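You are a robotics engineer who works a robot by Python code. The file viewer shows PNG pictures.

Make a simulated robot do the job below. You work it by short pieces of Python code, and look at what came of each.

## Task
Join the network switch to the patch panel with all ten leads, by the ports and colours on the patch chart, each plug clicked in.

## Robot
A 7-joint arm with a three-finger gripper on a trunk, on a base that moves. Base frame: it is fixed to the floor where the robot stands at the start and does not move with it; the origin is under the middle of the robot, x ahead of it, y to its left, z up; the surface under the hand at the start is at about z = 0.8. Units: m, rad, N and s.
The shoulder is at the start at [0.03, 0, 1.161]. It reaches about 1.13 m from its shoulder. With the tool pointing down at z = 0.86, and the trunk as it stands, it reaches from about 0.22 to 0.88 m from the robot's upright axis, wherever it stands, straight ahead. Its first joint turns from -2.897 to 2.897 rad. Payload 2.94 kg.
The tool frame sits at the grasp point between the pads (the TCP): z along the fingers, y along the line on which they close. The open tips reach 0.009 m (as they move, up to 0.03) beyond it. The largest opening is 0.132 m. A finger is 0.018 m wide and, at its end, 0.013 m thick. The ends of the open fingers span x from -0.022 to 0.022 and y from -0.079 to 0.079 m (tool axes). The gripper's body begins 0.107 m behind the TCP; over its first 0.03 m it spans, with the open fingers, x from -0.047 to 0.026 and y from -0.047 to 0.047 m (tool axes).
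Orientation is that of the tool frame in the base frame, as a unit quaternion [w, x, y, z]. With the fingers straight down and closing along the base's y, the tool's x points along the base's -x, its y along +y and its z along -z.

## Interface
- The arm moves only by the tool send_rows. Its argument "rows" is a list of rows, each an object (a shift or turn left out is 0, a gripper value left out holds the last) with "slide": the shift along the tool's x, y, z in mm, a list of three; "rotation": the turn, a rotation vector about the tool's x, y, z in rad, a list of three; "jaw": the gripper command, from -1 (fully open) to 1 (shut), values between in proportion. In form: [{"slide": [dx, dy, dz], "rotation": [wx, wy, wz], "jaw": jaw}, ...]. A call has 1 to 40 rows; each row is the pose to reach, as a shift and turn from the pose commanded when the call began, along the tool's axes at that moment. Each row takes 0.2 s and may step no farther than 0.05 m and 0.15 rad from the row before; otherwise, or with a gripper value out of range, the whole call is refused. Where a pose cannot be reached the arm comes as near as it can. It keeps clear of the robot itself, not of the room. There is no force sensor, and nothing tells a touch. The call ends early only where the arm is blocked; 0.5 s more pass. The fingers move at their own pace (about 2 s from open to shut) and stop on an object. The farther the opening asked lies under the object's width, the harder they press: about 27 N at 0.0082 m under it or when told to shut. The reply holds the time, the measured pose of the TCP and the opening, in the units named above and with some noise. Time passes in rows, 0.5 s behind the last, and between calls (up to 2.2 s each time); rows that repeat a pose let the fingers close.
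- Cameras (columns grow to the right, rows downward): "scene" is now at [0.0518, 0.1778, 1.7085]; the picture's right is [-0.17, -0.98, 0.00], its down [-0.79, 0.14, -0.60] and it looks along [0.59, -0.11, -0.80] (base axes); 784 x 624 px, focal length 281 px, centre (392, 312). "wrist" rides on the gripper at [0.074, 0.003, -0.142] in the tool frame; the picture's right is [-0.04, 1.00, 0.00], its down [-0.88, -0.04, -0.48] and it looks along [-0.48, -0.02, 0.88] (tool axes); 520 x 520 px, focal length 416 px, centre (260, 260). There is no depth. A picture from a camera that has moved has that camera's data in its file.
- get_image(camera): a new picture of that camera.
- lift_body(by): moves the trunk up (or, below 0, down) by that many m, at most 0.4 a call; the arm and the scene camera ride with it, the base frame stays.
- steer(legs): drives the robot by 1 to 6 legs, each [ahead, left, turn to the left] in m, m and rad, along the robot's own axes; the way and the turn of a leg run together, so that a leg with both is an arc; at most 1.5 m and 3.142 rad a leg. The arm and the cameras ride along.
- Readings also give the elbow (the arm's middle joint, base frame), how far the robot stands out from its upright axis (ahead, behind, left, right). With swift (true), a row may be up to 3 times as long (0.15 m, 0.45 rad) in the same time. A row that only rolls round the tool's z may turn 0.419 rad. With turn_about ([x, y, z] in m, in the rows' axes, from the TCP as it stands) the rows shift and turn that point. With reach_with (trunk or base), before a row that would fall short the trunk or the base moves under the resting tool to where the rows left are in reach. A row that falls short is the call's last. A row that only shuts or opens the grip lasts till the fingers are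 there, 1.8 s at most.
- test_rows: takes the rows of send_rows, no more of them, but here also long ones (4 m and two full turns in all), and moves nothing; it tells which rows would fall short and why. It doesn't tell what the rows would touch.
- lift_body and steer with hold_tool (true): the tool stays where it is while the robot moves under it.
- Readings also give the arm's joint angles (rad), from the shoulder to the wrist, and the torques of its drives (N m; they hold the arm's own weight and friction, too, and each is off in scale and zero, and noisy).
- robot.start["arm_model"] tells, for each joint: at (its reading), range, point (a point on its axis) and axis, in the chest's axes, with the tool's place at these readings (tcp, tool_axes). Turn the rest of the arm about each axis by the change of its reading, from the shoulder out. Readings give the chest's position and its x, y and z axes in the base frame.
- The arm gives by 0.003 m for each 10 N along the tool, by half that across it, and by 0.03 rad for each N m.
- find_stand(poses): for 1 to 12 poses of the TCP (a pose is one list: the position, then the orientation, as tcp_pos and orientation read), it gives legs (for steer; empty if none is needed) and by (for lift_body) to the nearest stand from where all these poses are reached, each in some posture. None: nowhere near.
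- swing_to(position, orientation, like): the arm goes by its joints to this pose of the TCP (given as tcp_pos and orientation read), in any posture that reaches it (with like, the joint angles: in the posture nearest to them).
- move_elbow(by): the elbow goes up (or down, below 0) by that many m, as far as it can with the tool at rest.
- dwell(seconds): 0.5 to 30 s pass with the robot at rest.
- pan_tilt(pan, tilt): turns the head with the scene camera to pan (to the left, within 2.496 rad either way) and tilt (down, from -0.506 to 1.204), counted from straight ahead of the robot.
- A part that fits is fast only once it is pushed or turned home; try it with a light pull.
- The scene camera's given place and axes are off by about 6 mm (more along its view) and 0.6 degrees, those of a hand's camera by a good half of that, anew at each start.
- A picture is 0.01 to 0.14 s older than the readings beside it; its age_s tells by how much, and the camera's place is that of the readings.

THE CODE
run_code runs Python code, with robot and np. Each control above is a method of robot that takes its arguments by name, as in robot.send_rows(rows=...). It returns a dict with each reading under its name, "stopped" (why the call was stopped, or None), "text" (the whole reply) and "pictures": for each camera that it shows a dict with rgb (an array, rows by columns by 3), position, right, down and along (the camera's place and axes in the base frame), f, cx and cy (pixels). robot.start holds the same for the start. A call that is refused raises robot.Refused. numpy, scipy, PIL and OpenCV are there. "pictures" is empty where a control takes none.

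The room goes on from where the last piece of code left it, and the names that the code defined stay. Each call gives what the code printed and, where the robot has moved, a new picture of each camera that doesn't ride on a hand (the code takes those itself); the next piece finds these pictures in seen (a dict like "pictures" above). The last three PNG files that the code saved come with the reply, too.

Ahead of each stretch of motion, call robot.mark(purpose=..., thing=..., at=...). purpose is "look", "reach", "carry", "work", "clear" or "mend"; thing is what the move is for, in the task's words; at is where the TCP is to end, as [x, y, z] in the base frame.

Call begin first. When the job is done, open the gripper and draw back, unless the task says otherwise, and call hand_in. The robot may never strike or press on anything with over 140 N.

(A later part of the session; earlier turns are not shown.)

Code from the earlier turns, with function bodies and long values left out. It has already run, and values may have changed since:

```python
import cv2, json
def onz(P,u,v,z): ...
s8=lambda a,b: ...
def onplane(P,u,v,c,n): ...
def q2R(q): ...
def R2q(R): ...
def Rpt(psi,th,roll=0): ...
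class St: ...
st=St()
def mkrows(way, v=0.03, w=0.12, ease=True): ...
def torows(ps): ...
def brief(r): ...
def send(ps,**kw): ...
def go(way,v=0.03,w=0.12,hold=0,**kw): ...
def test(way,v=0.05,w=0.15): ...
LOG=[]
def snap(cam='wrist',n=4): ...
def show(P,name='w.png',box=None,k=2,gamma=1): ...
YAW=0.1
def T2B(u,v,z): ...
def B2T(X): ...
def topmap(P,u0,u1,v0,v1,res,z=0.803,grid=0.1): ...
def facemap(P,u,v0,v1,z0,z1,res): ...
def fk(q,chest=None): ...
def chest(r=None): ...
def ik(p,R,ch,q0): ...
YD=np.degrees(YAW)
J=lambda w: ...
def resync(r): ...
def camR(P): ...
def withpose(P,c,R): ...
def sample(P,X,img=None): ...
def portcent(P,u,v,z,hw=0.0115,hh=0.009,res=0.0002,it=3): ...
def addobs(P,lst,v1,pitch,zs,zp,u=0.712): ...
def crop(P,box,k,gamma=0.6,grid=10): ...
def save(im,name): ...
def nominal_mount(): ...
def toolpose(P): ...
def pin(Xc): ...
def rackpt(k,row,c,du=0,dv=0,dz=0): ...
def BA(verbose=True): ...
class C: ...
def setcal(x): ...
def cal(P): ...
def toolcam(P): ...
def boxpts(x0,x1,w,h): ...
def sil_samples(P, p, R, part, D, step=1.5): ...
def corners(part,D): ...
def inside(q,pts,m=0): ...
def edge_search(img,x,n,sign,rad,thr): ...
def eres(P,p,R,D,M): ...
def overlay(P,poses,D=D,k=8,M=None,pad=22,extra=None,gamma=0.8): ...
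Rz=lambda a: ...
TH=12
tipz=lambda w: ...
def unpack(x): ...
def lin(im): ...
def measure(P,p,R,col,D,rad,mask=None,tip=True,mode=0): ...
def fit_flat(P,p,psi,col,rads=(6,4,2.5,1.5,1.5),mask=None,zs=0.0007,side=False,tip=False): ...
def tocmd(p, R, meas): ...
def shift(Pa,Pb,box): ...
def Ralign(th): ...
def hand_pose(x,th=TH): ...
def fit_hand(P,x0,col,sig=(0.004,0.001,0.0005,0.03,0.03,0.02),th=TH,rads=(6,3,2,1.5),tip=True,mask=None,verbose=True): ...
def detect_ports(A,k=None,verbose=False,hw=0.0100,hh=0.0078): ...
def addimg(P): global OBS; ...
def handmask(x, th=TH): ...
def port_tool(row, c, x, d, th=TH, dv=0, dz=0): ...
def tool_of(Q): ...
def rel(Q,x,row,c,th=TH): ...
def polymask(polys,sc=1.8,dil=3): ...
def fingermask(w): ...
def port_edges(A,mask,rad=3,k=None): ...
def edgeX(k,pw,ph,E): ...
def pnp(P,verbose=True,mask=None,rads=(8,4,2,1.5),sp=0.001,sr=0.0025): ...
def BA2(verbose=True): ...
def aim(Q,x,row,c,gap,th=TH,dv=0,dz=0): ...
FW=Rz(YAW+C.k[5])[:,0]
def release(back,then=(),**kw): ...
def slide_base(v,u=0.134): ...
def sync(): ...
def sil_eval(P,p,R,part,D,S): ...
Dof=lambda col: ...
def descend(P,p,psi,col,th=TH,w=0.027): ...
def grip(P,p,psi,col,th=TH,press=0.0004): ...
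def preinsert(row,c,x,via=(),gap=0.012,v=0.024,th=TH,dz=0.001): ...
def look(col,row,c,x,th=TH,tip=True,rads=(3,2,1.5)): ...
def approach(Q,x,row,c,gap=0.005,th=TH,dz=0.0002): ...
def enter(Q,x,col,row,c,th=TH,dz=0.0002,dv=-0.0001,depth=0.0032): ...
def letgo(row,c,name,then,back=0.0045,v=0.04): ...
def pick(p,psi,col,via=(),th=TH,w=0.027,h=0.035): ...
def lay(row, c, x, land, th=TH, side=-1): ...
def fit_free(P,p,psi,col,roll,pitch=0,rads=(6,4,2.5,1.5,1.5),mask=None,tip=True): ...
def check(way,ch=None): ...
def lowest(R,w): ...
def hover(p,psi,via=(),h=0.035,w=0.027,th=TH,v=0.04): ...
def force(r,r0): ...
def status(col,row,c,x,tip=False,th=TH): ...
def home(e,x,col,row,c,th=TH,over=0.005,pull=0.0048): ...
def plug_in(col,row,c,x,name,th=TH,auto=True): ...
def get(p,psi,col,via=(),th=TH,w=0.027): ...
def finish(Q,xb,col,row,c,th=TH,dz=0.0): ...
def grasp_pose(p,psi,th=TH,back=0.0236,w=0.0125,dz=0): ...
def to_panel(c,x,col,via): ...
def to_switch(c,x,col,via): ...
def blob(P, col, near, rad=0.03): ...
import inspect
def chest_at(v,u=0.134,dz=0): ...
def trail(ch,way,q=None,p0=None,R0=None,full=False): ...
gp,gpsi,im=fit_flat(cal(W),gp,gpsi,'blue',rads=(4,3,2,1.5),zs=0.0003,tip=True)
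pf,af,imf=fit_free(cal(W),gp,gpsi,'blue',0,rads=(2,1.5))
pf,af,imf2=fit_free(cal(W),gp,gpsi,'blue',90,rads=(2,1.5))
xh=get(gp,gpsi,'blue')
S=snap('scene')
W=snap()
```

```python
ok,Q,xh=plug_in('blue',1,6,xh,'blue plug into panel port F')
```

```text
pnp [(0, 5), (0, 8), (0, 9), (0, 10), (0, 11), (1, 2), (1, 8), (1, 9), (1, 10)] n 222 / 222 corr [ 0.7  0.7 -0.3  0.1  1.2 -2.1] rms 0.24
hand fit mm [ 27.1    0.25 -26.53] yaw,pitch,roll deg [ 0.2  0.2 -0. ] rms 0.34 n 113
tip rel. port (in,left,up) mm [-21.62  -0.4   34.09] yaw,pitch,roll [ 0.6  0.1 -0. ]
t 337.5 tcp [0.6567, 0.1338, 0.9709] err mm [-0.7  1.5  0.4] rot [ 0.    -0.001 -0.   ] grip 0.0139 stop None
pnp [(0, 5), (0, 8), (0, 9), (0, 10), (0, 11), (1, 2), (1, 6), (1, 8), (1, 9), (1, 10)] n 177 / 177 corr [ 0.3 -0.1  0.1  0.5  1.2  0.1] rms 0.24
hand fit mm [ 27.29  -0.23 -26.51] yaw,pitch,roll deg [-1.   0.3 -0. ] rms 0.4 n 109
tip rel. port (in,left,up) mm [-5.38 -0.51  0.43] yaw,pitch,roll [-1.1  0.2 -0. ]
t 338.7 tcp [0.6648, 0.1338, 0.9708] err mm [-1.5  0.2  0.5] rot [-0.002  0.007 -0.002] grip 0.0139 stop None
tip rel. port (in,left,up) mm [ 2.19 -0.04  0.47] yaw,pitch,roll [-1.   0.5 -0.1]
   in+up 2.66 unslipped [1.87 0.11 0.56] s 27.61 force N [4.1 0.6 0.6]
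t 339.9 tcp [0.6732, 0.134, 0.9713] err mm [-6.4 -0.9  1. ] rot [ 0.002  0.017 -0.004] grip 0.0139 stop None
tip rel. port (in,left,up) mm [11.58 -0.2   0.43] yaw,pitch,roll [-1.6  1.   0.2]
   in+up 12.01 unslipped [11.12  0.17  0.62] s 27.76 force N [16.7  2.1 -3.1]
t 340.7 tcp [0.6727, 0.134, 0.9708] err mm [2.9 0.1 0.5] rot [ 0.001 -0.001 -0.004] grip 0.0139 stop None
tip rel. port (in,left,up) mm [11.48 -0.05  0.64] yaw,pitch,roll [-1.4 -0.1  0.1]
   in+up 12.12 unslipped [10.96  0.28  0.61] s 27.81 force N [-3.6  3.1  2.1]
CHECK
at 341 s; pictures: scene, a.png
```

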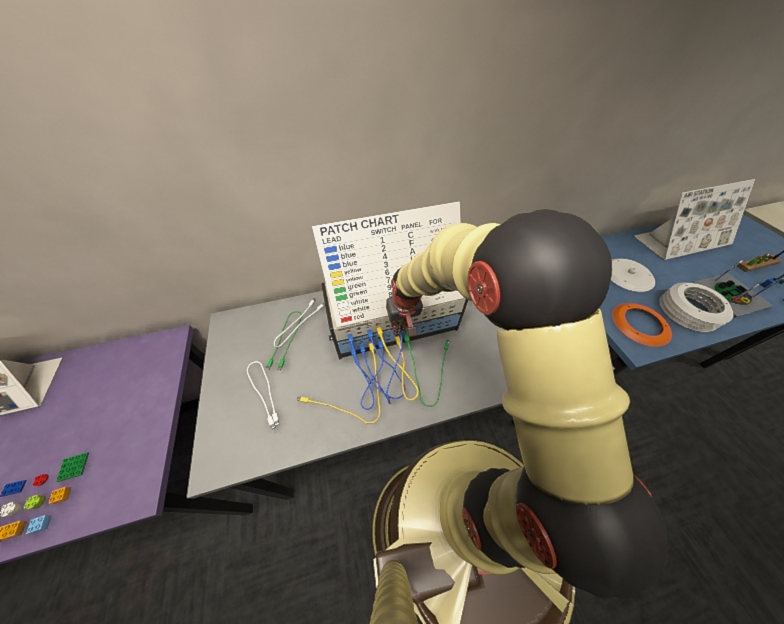

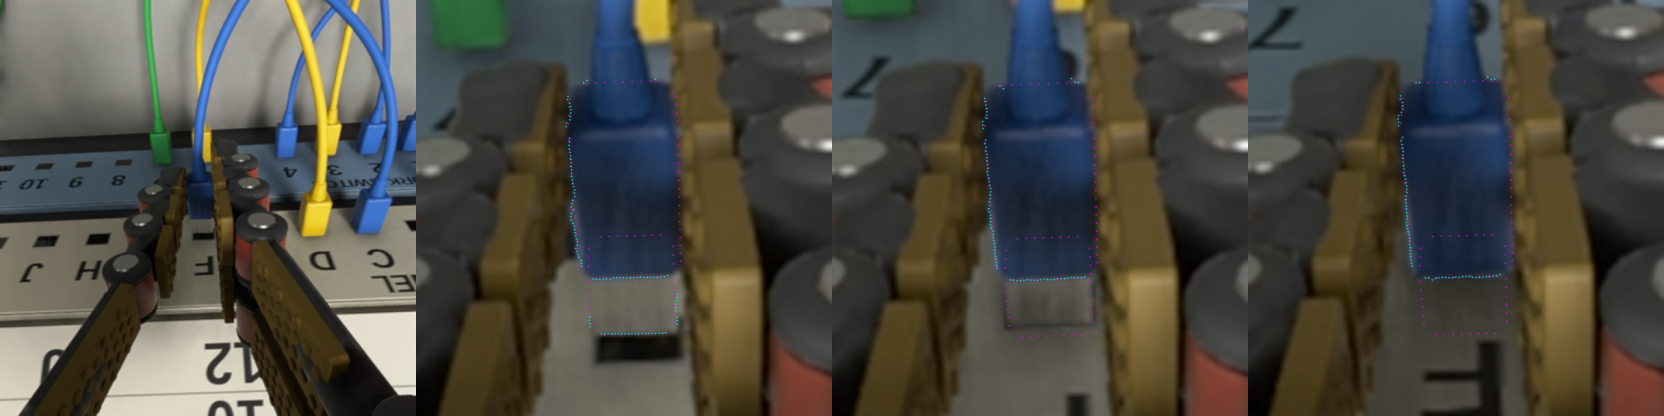

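```python
r=go([(st.p-FW*0.0015,None)],v=0.004)
P2,Q,xa,e2,ib=status('blue',1,6,C.xb)
```

```text
t 341.1 tcp [0.6721, 0.134, 0.9708] err mm [3.8 0.2 0.5] rot [ 0.007 -0.007 -0.001] grip 0.0139 stop None
tip rel. port (in,left,up) mm [11.31  0.01  0.68] yaw,pitch,roll [-1.4 -0.4  0.2]
   in+up 12.0 unslipped [10.82  0.3   0.57] s 27.79 force N [-8.9  2.5  4.3]
at 341 s; pictures: scene
```

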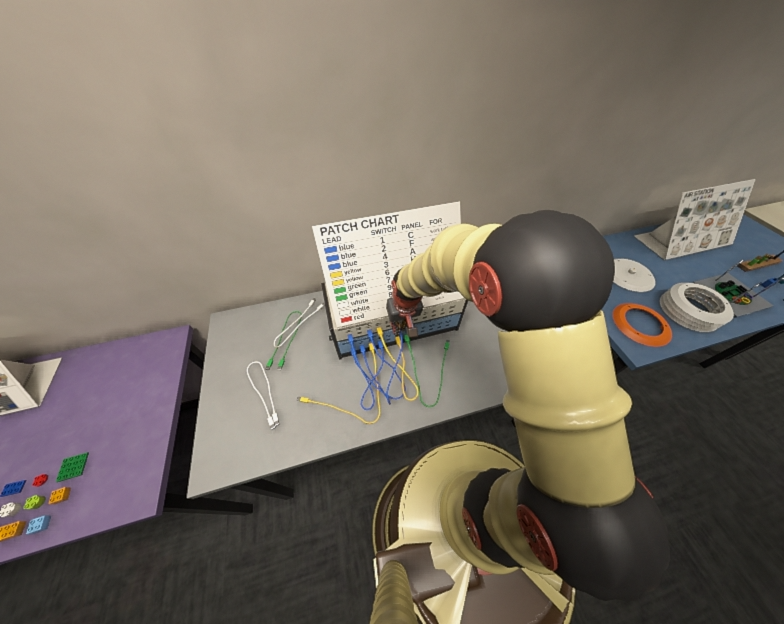

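```python
S=snap('scene',8);save(topmap(S,0.7,1.08,0.22,0.64,0.0004,z=0.806,grid=0.05),'a.png')
```

```text
at 341 s; pictures: a.png
```

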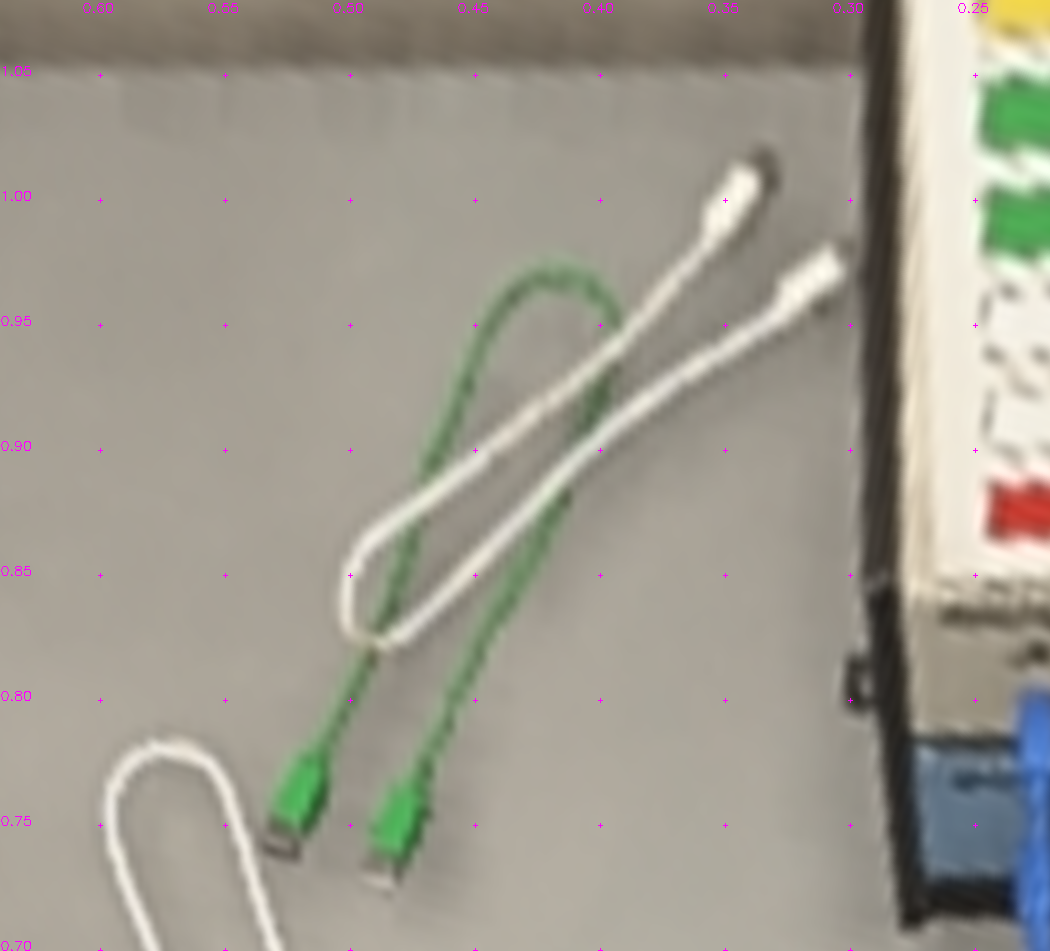

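```python
r=letgo(1,6,'blue plug in panel port F',[(T2B(0.655,0.067,1.04),None,J(0.027))],back=0.004)
gp,gpsi=T2B(1.012,0.340,0.806),-35+YD
robot.mark(purpose='reach',thing='white lead',at=grasp_pose(gp,gpsi)[0].tolist())
r=slide_base(0.40);print(B2T(r['elbow']) if 'elbow' in r else r.keys())
g,Rg=grasp_pose(gp,gpsi)
way=[(T2B(0.80,0.40,1.02),Rpt(YD-12,TH),None),(T2B(0.94,0.375,0.96),Rpt(YD-30,TH),None),(g+[0,0,0.075],Rg,None,0.02)]
test(way);check(way+[(g,Rg,None)])
```

```text
t 342.6 tcp [0.6718, 0.1341, 0.9711] err mm [-0.5 -0.1  0.8] rot [ 0.005  0.005 -0.006] grip 0.0202 stop None
t 344.5 tcp [0.6436, 0.132, 1.043] err mm [-1.4 -0.1  3. ] rot [ 0.005  0.003 -0.004] grip 0.0267 stop None
tcp T [0.6548 0.4075 1.0416] base [0.0974, 0.4101, -0.009] chest [0.0983, 0.4107, 1.1674] [0.543, 0.294, 0.275, 0.27] stop None
[0.27304088 0.3984319  1.5692    ]
every row is in reach
[0.73 0.4  1.03] [-0.13  0.04  0.62  1.66 -0.05  0.61  0.18] 0.0 0.0 elbow [0.34 0.4  1.54] wrist [0.67 0.41 1.29]
[0.8  0.4  1.02] [-0.13  0.23  0.57  1.47 -0.08  0.68  0.3 ] 0.0 0.0 elbow [0.4  0.4  1.51] wrist [0.75 0.41 1.28]
[0.87 0.39 0.99] [-0.12  0.43  0.52  1.27 -0.12  0.73  0.46] 0.0 0.0 elbow [0.46 0.4  1.47] wrist [0.82 0.41 1.25]
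[0.94 0.38 0.96] [-0.11  0.66  0.43  1.05 -0.14  0.82  0.62] 0.0 0.0 elbow [0.52 0.4  1.41] wrist [0.89 0.4  1.22]
[0.95 0.37 0.95] [-0.11  0.72  0.41  1.   -0.15  0.84  0.64] 0.0 0.0 elbow [0.53 0.4  1.39] wrist [0.9  0.4  1.21]
[0.96 0.37 0.93] [-0.1   0.77  0.4   0.95 -0.15  0.85  0.66] 0.0 0.0 elbow [0.54 0.4  1.38] wrist [0.92 0.4  1.2 ]
[0.98 0.36 0.92] [-0.1   0.83  0.38  0.9  -0.15  0.86  0.67] 0.0 0.0 elbow [0.55 0.39 1.36] wrist [0.93 0.39 1.18]
[0.99 0.36 0.91] [-0.1   0.89  0.35  0.85 -0.15  0.88  0.69] 0.0 0.0 elbow [0.56 0.39 1.34] wrist [0.94 0.39 1.17]
[0.99 0.36 0.83] [-0.1   0.99  0.38  0.81 -0.17  0.8   0.71] 0.0 0.0 elbow [0.58 0.39 1.3 ] wrist [0.94 0.39 1.09]
at 347 s; pictures: scene
```

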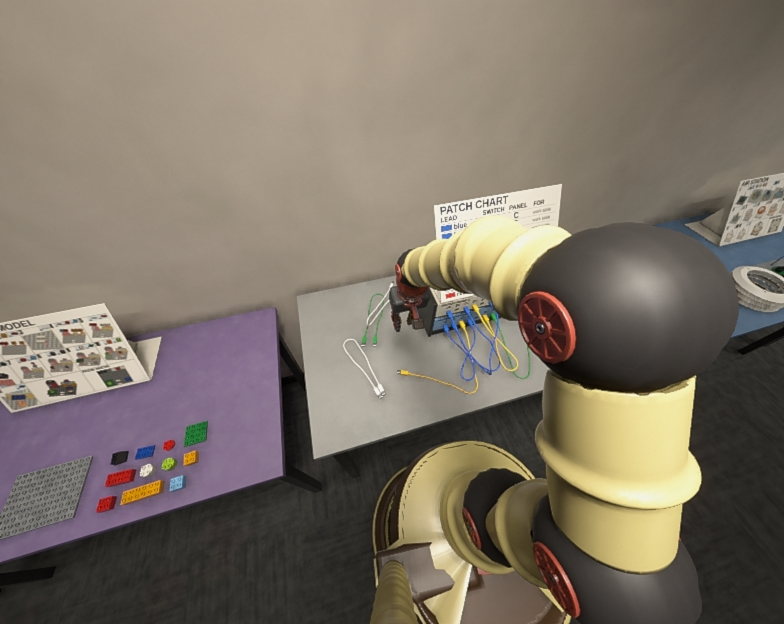

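```python
r=go(way,v=0.04,w=0.13);sync();print(B2T(r['elbow']))
W=snap();save(cv2.resize(W['rgb'],(1040,1040),interpolation=cv2.INTER_CUBIC),'a.png')
```

```text
t 350.6 tcp [0.9499, 0.4559, 0.9068] err mm [ 2.5  2.2 -0.1] rot [-0.007  0.    -0.004] grip 0.0267 stop None
[0.55846499 0.39140191 1.3476    ]
at 351 s; pictures: scene, a.png
```

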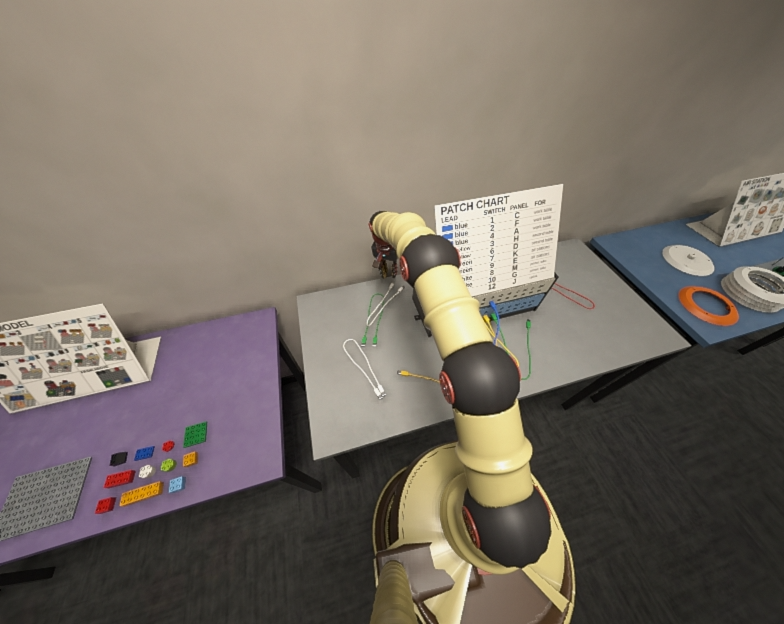

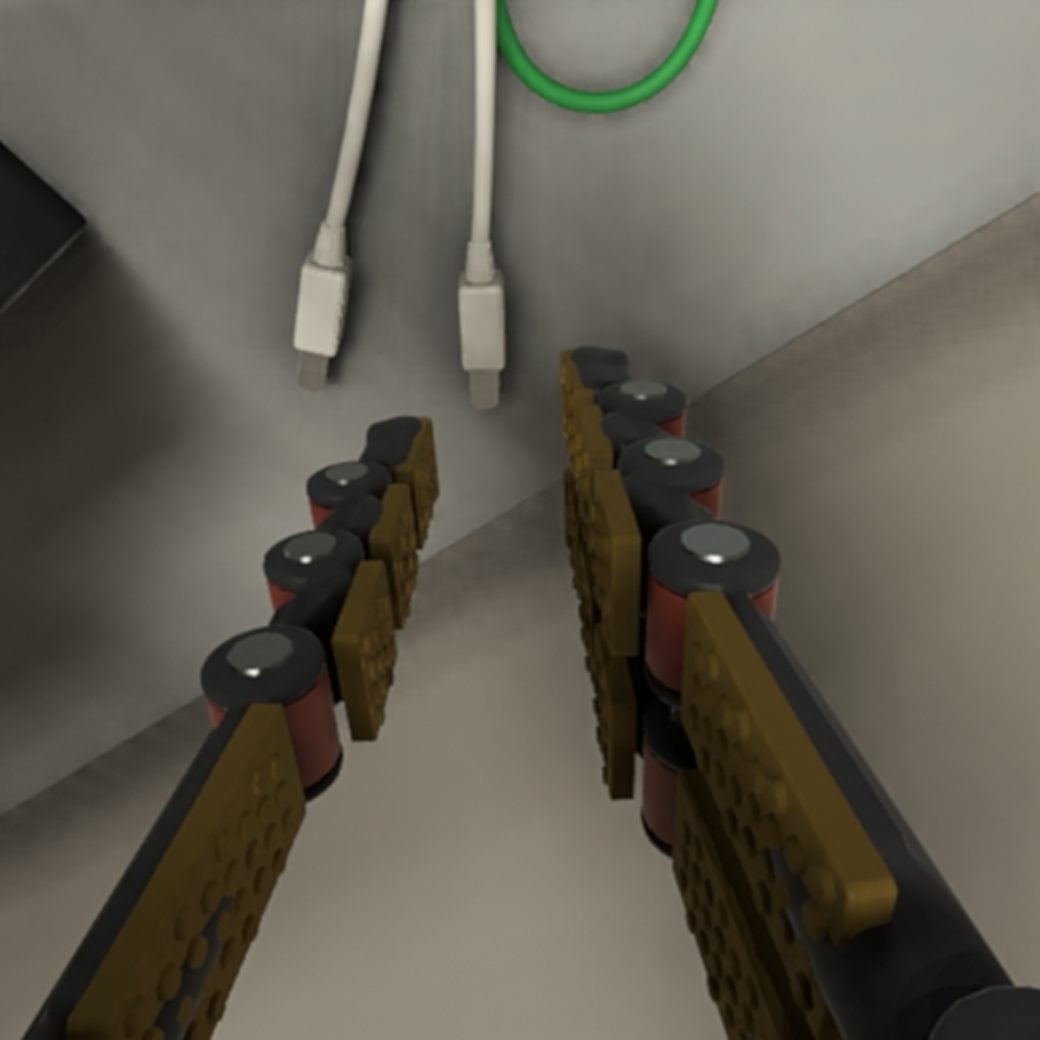

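```python
S2=snap('scene',8)
sc=[P for P in LOG if P['cam']=='scene'][-8:]
print([(P['id'],B2T(P['position']).round(2)) for P in sc])
A0=[P for P in sc if B2T(P['position'])[1]<0][-1];A1=S;A2=S2
save(np.hstack([topmap(P,0.7,1.06,0.28,0.60,0.0006,z=0.803,grid=0.05) for P in (A0,A1,A2)]),'a.png')
A=cal(W)
p1=onz(A,242,185,0.8074);p2=onz(A,158,177,0.8074);print(B2T(p1),B2T(p2))
gp,gpsi,im=fit_flat(A,p1,-38+YD,'white',rads=(4,3,2,1.5),zs=0.0003,tip=True,side=True)
pf,af,imf=fit_free(A,gp,gpsi,'white',90,rads=(2,1.5))
gp2,gpsi2,im2=fit_flat(A,p2,-52+YD,'white',rads=(4,3,2,1.5),zs=0.0003,tip=True,side=True)
save(np.hstack([im,imf,im2]),'b.png')
```

```text
[(149, array([ 0.2 , -0.13,  1.72])), (154, array([ 0.2 , -0.13,  1.72])), (156, array([ 0.2 , -0.13,  1.72])), (163, array([ 0.21, -0.13,  1.72])), (164, array([0.2 , 0.24, 1.72])), (169, array([0.2 , 0.23, 1.72])), (177, array([0.21, 0.23, 1.72])), (179, array([0.21, 0.57, 1.72]))]
[1.00859675 0.3376917  0.8074    ] [0.97450485 0.30274456 0.8074    ]
flat fit T [1.0058 0.34   0.8075] psiT -37.1 rms 0.49 n 120
free fit T [1.0053 0.3405 0.8097] psiT,pitch,roll [-37.1  -5.   92.6] rms 0.31 n 120
flat fit T [0.9721 0.3055 0.8074] psiT -53.3 rms 0.6 n 111
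at 351 s; pictures: a.png, b.png
```

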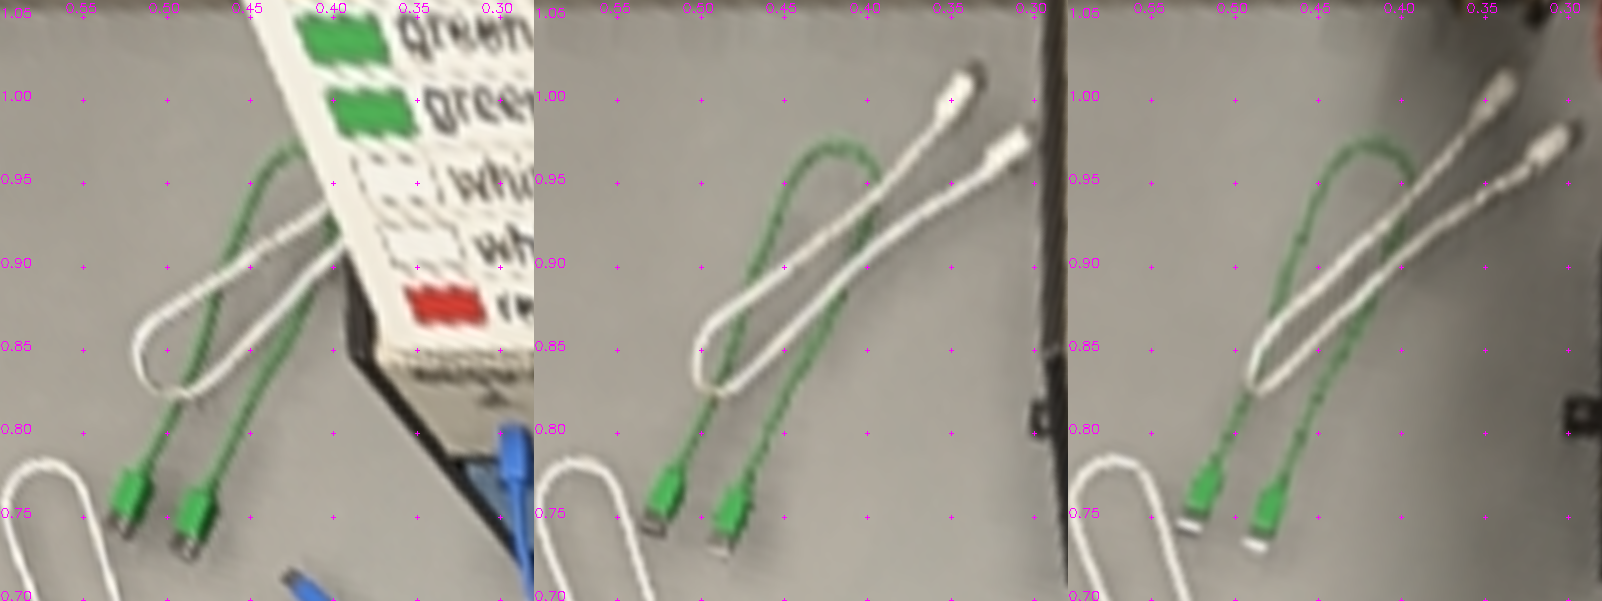

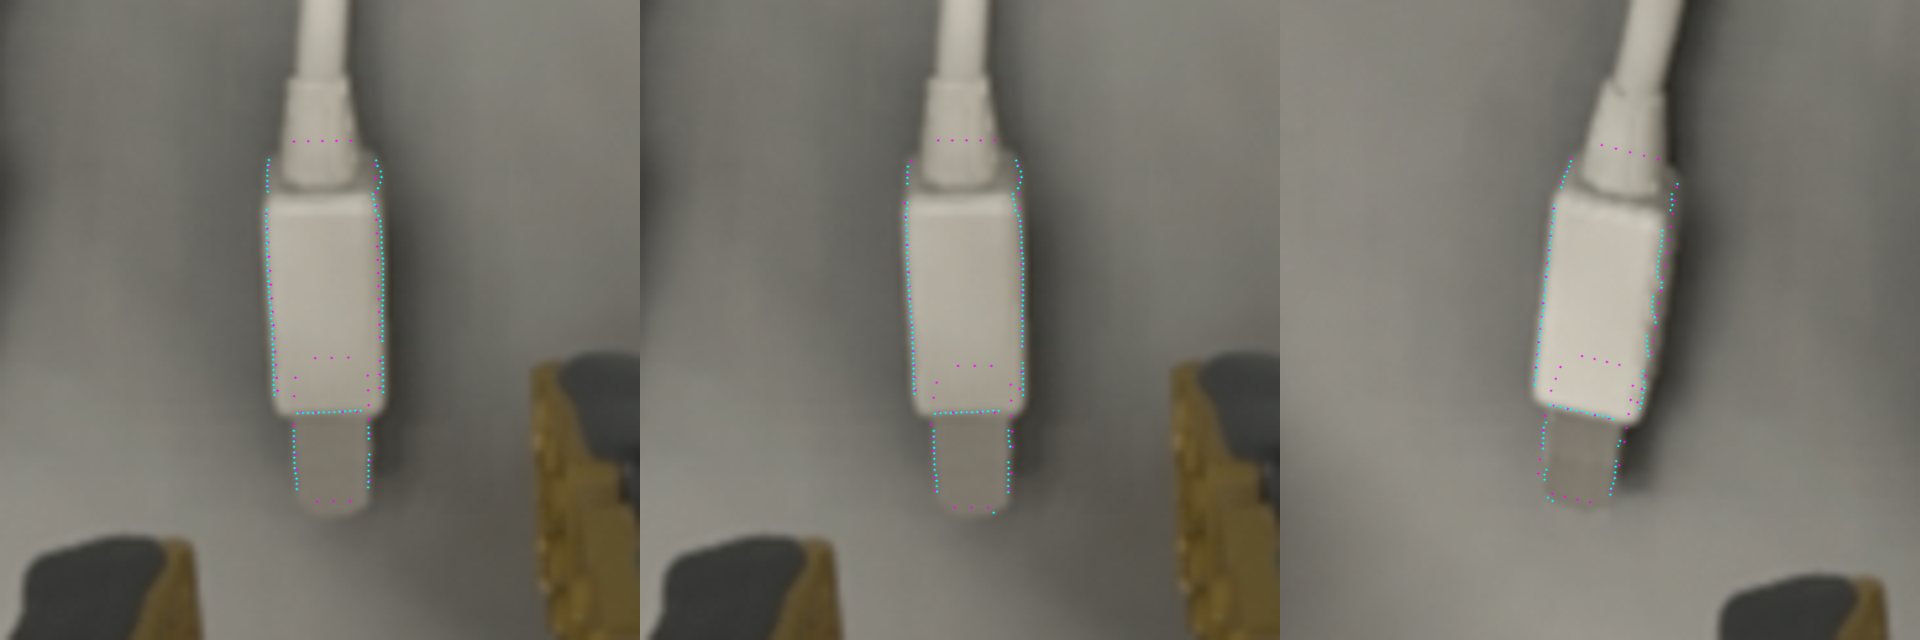

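```python
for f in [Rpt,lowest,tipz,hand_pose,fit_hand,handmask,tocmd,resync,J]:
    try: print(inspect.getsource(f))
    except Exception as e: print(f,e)
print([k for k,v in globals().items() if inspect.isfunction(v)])
print((Rz(YAW).T@Rpt(YD,12,-55)).round(2))
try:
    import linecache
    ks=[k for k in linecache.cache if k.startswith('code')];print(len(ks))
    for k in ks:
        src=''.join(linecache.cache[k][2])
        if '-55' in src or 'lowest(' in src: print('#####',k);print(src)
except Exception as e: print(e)
```

```text
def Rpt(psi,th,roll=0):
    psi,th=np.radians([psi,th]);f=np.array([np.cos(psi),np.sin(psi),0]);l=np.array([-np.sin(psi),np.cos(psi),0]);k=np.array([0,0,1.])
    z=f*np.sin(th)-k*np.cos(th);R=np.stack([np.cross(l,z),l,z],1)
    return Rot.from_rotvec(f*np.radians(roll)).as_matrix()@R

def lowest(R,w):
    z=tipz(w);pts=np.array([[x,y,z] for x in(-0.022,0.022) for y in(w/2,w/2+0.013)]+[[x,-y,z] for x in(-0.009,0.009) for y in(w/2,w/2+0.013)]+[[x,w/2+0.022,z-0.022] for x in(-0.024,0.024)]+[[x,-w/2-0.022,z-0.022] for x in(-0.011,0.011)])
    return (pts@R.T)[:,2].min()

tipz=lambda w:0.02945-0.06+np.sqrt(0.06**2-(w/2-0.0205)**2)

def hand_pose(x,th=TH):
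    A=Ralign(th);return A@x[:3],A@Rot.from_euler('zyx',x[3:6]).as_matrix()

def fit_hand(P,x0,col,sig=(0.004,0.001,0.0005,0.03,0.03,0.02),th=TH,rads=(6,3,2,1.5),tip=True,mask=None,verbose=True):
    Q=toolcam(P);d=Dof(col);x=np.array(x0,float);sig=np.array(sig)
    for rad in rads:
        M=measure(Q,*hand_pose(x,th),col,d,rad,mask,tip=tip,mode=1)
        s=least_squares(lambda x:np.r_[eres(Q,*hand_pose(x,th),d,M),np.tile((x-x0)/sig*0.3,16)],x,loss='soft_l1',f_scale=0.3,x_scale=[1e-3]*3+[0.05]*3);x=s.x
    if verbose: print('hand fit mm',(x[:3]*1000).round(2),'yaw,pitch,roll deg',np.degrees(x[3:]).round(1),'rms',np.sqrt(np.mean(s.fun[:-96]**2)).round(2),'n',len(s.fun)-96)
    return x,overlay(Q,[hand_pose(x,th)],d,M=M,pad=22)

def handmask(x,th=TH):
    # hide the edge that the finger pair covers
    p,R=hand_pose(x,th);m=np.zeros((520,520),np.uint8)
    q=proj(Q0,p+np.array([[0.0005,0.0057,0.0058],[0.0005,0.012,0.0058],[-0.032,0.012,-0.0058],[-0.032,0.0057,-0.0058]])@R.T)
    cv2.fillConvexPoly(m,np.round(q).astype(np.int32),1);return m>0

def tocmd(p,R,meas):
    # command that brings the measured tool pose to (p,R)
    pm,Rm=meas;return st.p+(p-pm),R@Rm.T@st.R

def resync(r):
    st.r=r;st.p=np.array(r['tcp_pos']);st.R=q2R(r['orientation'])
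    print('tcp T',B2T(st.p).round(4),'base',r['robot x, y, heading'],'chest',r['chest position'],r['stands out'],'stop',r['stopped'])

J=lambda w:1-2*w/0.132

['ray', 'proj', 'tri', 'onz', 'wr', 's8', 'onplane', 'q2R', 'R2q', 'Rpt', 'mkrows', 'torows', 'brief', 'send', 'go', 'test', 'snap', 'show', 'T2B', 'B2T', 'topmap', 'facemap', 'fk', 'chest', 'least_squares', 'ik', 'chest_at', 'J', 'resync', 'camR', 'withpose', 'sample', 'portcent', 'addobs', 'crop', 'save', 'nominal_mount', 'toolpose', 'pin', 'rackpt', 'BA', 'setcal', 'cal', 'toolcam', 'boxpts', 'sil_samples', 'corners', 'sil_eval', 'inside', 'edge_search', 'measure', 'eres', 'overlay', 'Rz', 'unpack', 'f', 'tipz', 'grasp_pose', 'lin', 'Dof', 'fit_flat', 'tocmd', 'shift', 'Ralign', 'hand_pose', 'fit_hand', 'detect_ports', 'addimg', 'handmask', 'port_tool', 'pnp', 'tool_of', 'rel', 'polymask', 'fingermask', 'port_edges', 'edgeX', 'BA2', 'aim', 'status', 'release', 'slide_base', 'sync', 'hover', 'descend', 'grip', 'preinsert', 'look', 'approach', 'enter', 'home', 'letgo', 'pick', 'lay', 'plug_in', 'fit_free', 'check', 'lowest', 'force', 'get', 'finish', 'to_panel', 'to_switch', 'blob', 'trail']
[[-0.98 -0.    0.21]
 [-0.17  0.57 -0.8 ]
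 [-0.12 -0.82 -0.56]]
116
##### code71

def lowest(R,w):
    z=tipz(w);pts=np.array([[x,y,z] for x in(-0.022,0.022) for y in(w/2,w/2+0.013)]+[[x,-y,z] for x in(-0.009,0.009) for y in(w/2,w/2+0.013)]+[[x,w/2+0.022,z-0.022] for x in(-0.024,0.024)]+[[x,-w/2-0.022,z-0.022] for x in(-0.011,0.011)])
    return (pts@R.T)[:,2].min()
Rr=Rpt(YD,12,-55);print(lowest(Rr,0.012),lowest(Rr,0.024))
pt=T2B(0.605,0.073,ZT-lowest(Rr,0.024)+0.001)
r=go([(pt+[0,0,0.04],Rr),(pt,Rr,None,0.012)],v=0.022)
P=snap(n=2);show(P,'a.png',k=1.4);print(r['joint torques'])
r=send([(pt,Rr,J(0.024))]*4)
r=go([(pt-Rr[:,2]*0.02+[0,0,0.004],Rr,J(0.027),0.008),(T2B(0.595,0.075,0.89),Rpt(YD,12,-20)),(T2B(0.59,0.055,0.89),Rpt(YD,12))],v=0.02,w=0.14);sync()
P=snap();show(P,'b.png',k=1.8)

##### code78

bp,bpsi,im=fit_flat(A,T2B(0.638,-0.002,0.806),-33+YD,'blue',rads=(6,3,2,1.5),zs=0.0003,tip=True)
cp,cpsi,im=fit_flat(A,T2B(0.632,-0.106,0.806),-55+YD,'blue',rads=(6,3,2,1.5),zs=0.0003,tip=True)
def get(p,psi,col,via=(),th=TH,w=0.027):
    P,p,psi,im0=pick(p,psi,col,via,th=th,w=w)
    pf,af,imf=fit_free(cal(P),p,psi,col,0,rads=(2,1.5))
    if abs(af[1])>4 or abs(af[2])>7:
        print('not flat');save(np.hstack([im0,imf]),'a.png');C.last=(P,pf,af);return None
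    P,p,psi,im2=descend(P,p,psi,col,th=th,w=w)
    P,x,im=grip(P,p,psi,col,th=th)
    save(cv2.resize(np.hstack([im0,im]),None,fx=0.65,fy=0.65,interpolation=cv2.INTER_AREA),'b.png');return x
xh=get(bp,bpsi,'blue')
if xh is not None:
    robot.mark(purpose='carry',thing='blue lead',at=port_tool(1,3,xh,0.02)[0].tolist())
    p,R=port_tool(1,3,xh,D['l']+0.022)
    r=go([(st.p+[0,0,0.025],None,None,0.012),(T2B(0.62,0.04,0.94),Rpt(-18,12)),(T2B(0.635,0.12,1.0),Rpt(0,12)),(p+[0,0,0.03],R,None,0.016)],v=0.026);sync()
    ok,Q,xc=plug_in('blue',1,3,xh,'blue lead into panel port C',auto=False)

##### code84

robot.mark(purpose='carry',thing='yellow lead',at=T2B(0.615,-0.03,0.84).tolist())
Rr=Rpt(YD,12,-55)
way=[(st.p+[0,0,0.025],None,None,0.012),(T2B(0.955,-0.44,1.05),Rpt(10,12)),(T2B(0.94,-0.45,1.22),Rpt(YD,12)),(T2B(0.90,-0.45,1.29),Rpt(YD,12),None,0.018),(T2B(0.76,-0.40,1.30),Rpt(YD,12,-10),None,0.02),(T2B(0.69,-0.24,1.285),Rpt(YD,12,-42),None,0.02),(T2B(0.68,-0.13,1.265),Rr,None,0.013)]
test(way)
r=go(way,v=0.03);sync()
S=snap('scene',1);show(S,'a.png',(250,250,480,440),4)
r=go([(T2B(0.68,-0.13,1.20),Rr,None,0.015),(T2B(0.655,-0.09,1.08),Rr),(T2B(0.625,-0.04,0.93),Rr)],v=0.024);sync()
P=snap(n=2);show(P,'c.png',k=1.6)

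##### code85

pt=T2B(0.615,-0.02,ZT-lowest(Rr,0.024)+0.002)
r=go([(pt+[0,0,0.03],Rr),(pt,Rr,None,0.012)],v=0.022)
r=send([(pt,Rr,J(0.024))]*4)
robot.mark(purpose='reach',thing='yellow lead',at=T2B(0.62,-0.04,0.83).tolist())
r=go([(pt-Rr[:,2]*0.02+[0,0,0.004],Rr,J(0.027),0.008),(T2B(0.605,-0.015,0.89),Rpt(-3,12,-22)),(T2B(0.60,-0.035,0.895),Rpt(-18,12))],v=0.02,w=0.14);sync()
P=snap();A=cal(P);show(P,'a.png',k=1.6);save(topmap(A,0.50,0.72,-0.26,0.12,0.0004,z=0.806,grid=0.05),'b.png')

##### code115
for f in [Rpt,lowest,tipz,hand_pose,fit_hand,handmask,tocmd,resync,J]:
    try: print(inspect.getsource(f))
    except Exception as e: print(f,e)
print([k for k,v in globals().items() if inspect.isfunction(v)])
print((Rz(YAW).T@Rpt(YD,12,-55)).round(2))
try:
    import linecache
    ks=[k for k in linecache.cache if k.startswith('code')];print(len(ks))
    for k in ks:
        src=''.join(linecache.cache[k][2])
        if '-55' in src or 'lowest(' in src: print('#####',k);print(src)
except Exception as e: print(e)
at 351 s; pictures: none, as the robot has not moved
```

```python
P=W;p1,a1=gp,[gpsi,0,90]
g,Rg=grasp_pose(p1,a1[0],back=0.017,w=0.0116,dz=0.0015)
gc,Rc_=tocmd(g,Rg,toolpose(P))
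r=go([(gc+[0,0,0.035],Rc_,J(0.024),0.018),(gc+[0,0,0.018],Rc_,J(0.024),0.009)])
P=snap();A=cal(P);p1,ps1,im=fit_flat(A,p1,a1[0],'white',rads=(5,3,2,1.5,1.5),zs=0.0003,tip=True,side=True)
g,Rg=grasp_pose(p1,ps1,back=0.017,w=0.0116,dz=0.0015);gc,Rc_=tocmd(g,Rg,toolpose(P));print((gc-st.p)*1000)
if np.linalg.norm((gc-st.p)[:2])<0.005:
    r=go([(gc+[0,0,0.010],Rc_,J(0.024),0.007),(gc+[0,0,0.0015],Rc_,J(0.024),0.005)])
    r=send([(gc+[0,0,0.0005],Rc_,J(0.015)),(gc,Rc_,1.0),(gc,Rc_,1.0),(gc,Rc_,1.0)])
P2=snap();save(np.hstack([im,cv2.resize(P2['rgb'][130:330,150:350],(640,640),interpolation=cv2.INTER_CUBIC)]),'a.png')
```

```text
t 352.7 tcp [0.9453, 0.4513, 0.8507] err mm [-2.5  0.7 -0.3] rot [0.009 0.004 0.003] grip 0.024 stop None
flat fit T [1.0051 0.341  0.8075] psiT -36.8 rms 0.81 n 125
[  1.25432522  -0.73515796 -17.66698627]
t 353.7 tcp [0.9468, 0.45, 0.8329] err mm [-2.2  0.2 -1.9] rot [0.008 0.004 0.004] grip 0.024 stop None
t 355.1 tcp [0.9466, 0.4513, 0.832] err mm [-2.4  1.5 -1.3] rot [0.007 0.007 0.004] grip 0.0119 stop None
at 355 s; pictures: scene, a.png
```

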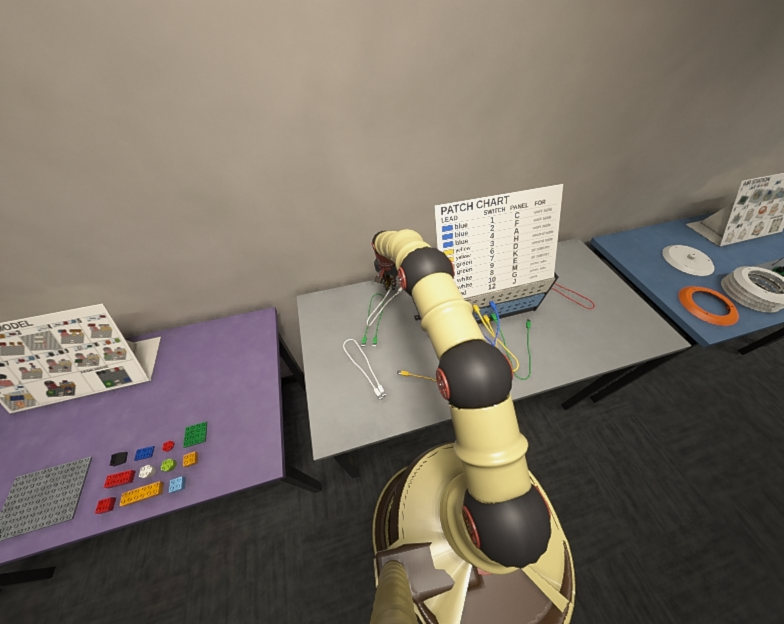

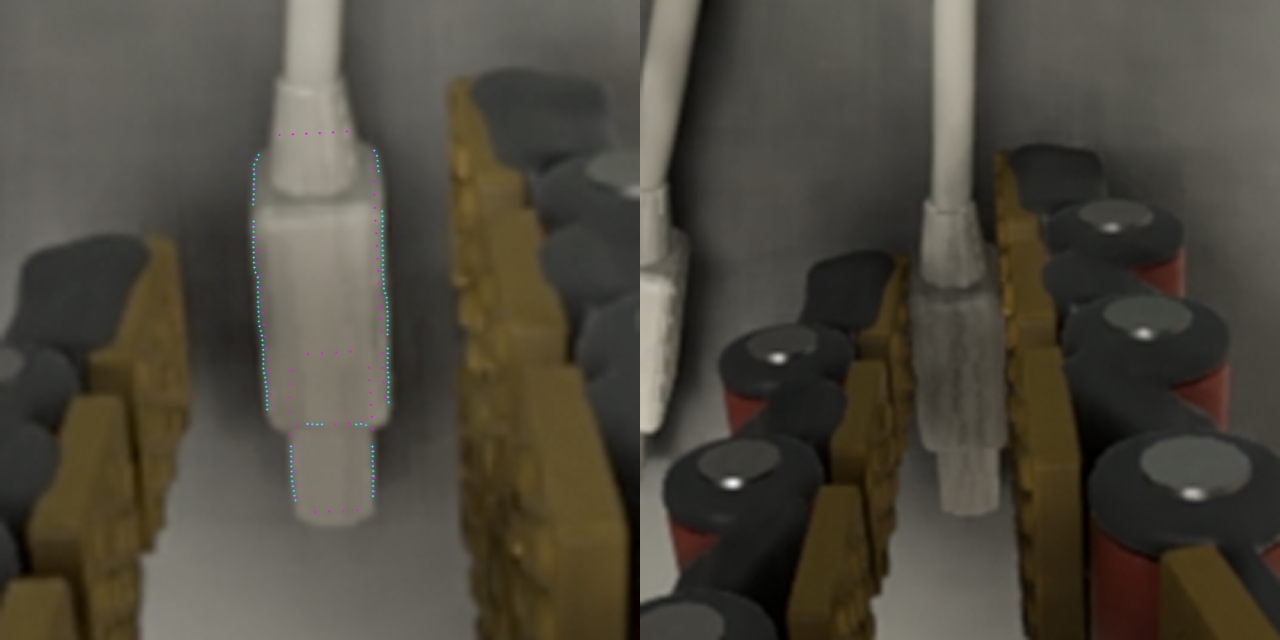

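```python
save(topmap(S,0.38,0.95,-0.6,0.3,0.0007,z=0.804,grid=0.05),'a.png')
way=[(st.p+[0,0,0.025],None,None,0.012),(T2B(0.975,0.375,1.0),Rpt(YD-27,12)),(T2B(0.945,0.405,1.19),Rpt(YD-10,12)),(T2B(0.905,0.415,1.28),Rpt(YD,12),None,0.02),(T2B(0.76,0.41,1.34),Rpt(YD,12),None,0.022),(T2B(0.66,0.41,1.355),Rpt(YD,12),None,0.016)]
test(way);check(way)
```

```text
every row is in reach
[0.99 0.35 0.85] [-0.09  0.95  0.4   0.82 -0.19  0.81  0.75] 0.0 0.0 elbow [0.58 0.39 1.31] wrist [0.94 0.39 1.11]
[0.99 0.35 0.86] [-0.09  0.94  0.39  0.83 -0.18  0.82  0.75] 0.0 0.0 elbow [0.58 0.39 1.31] wrist [0.94 0.39 1.12]
[0.98 0.36 0.93] [-0.1   0.82  0.39  0.89 -0.15  0.87  0.65] 0.0 0.0 elbow [0.56 0.4  1.36] wrist [0.93 0.39 1.19]
[0.97 0.38 1.01] [-0.11  0.71  0.36  0.94 -0.12  0.94  0.53] 0.0 0.0 elbow [0.53 0.4  1.41] wrist [0.92 0.4  1.27]
[0.96 0.39 1.08] [-0.12  0.62  0.33  0.96 -0.08  1.03  0.39] 0.0 0.0 elbow [0.51 0.4  1.45] wrist [0.91 0.41 1.34]
[0.95 0.4  1.16] [-0.13  0.56  0.28  0.96 -0.06  1.14  0.26] 0.0 0.0 elbow [0.48 0.4  1.48] wrist [0.9  0.41 1.42]
[0.94 0.41 1.2 ] [-0.13  0.53  0.25  0.95 -0.04  1.2   0.19] 0.0 0.0 elbow [0.47 0.4  1.49] wrist [0.89 0.41 1.46]
[0.93 0.41 1.22] [-0.13  0.51  0.24  0.96 -0.03  1.22  0.15] 0.0 0.0 elbow [0.46 0.4  1.5 ] wrist [0.88 0.41 1.48]
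[0.92 0.41 1.24] [-0.13  0.48  0.24  0.97 -0.02  1.24  0.12] 0.0 0.0 elbow [0.45 0.4  1.51] wrist [0.87 0.41 1.5 ]
[0.92 0.41 1.25] [-0.13  0.46  0.23  0.97 -0.02  1.27  0.08] 0.0 0.0 elbow [0.45 0.4  1.51] wrist [0.86 0.41 1.52]
[0.91 0.41 1.27] [-0.13  0.45  0.22  0.97 -0.01  1.3   0.04] 0.0 0.0 elbow [0.44 0.4  1.52] wrist [0.85 0.41 1.54]
[0.89 0.41 1.29] [-0.13  0.4   0.22  1.01 -0.01  1.3   0.03] 0.0 0.0 elbow [0.42 0.4  1.53] wrist [0.84 0.41 1.55]
[0.87 0.41 1.29] [-0.13  0.34  0.24  1.06 -0.01  1.29  0.03] 0.0 0.0 elbow [0.4  0.4  1.54] wrist [0.82 0.41 1.56]
[0.85 0.41 1.3 ] [-0.13  0.28  0.25  1.12 -0.01  1.28  0.03] 0.0 0.0 elbow [0.38 0.4  1.56] wrist [0.8  0.41 1.56]
[0.83 0.41 1.31] [-0.13  0.22  0.26  1.17 -0.01  1.28  0.03] 0.0 0.0 elbow [0.36 0.4  1.57] wrist [0.78 0.41 1.57]
[0.81 0.41 1.32] [-0.13  0.17  0.27  1.21 -0.01  1.28  0.03] 0.0 0.0 elbow [0.34 0.4  1.57] wrist [0.76 0.41 1.58]
[0.79 0.41 1.33] [-0.13  0.12  0.27  1.26 -0.01  1.28  0.03] 0.0 0.0 elbow [0.32 0.4  1.58] wrist [0.74 0.41 1.59]
[0.77 0.41 1.33] [-0.13  0.07  0.28  1.3  -0.01  1.28  0.03] 0.0 0.0 elbow [0.3  0.4  1.59] wrist [0.72 0.41 1.6 ]
[0.75 0.41 1.34] [-0.13  0.02  0.28  1.34 -0.01  1.28  0.03] 0.0 0.0 elbow [0.28 0.4  1.59] wrist [0.7  0.41 1.6 ]
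[0.74 0.41 1.34] [-0.13 -0.02  0.29  1.38 -0.01  1.28  0.03] 0.0 0.0 elbow [0.27 0.4  1.6 ] wrist [0.68 0.41 1.61]
[0.72 0.41 1.35] [-0.13 -0.05  0.29  1.41 -0.01  1.28  0.03] 0.0 0.0 elbow [0.25 0.4  1.6 ] wrist [0.67 0.41 1.61]
[0.71 0.41 1.35] [-0.13 -0.09  0.3   1.45 -0.01  1.28  0.03] 0.0 0.0 elbow [0.24 0.4  1.6 ] wrist [0.65 0.41 1.61]
[0.69 0.41 1.35] [-0.13 -0.13  0.3   1.48 -0.01  1.28  0.03] 0.0 0.0 elbow [0.22 0.4  1.6 ] wrist [0.64 0.41 1.61]
[0.68 0.41 1.35] [-0.13 -0.17  0.3   1.51 -0.01  1.28  0.03] 0.0 0.0 elbow [0.21 0.4  1.61] wrist [0.62 0.41 1.61]
[0.66 0.41 1.36] [-0.14 -0.2   0.3   1.54 -0.01  1.29  0.03] 0.0 0.0 elbow [0.19 0.4  1.61] wrist [0.6  0.41 1.62]
at 355 s; pictures: scene, a.png
```

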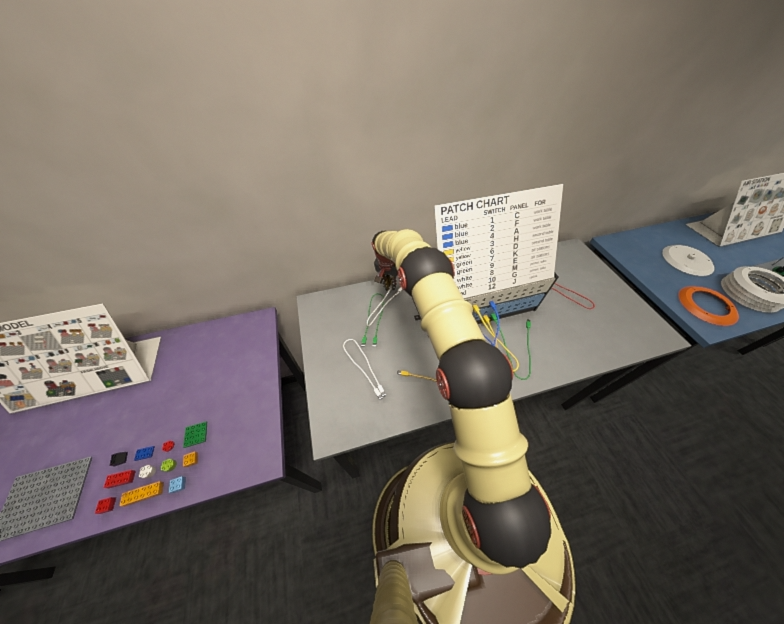

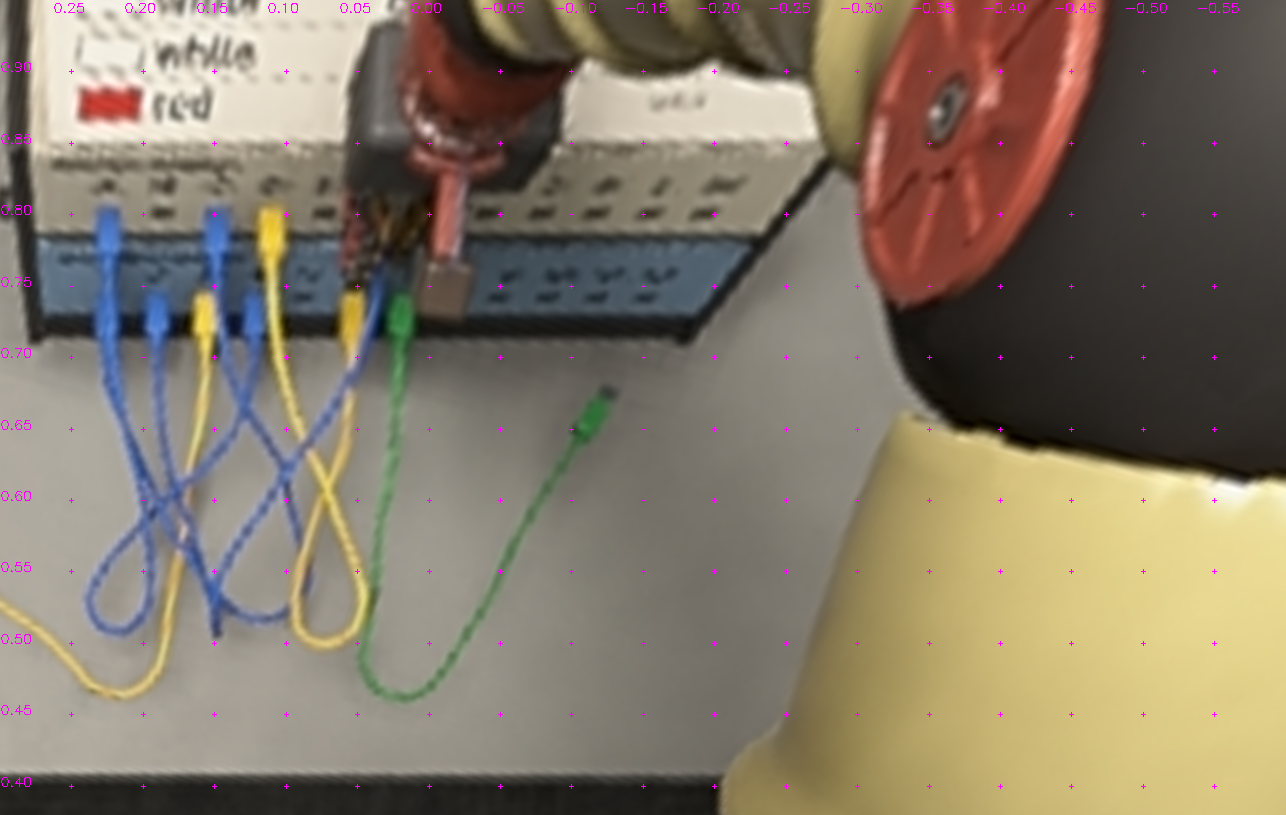

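```python
robot.mark(purpose='carry',thing='white lead',at=T2B(0.615,-0.19,0.84).tolist())
r=go(way,v=0.03);sync()
S=snap('scene',2);show(S,'a.png',(280,200,540,460),3.5)
```

```text
t 362.7 tcp [0.6135, 0.4688, 1.3545] err mm [-2.3 -5.  -0.5] rot [0.007 0.001 0.005] grip 0.0119 stop None
at 363 s; pictures: scene, a.png
```

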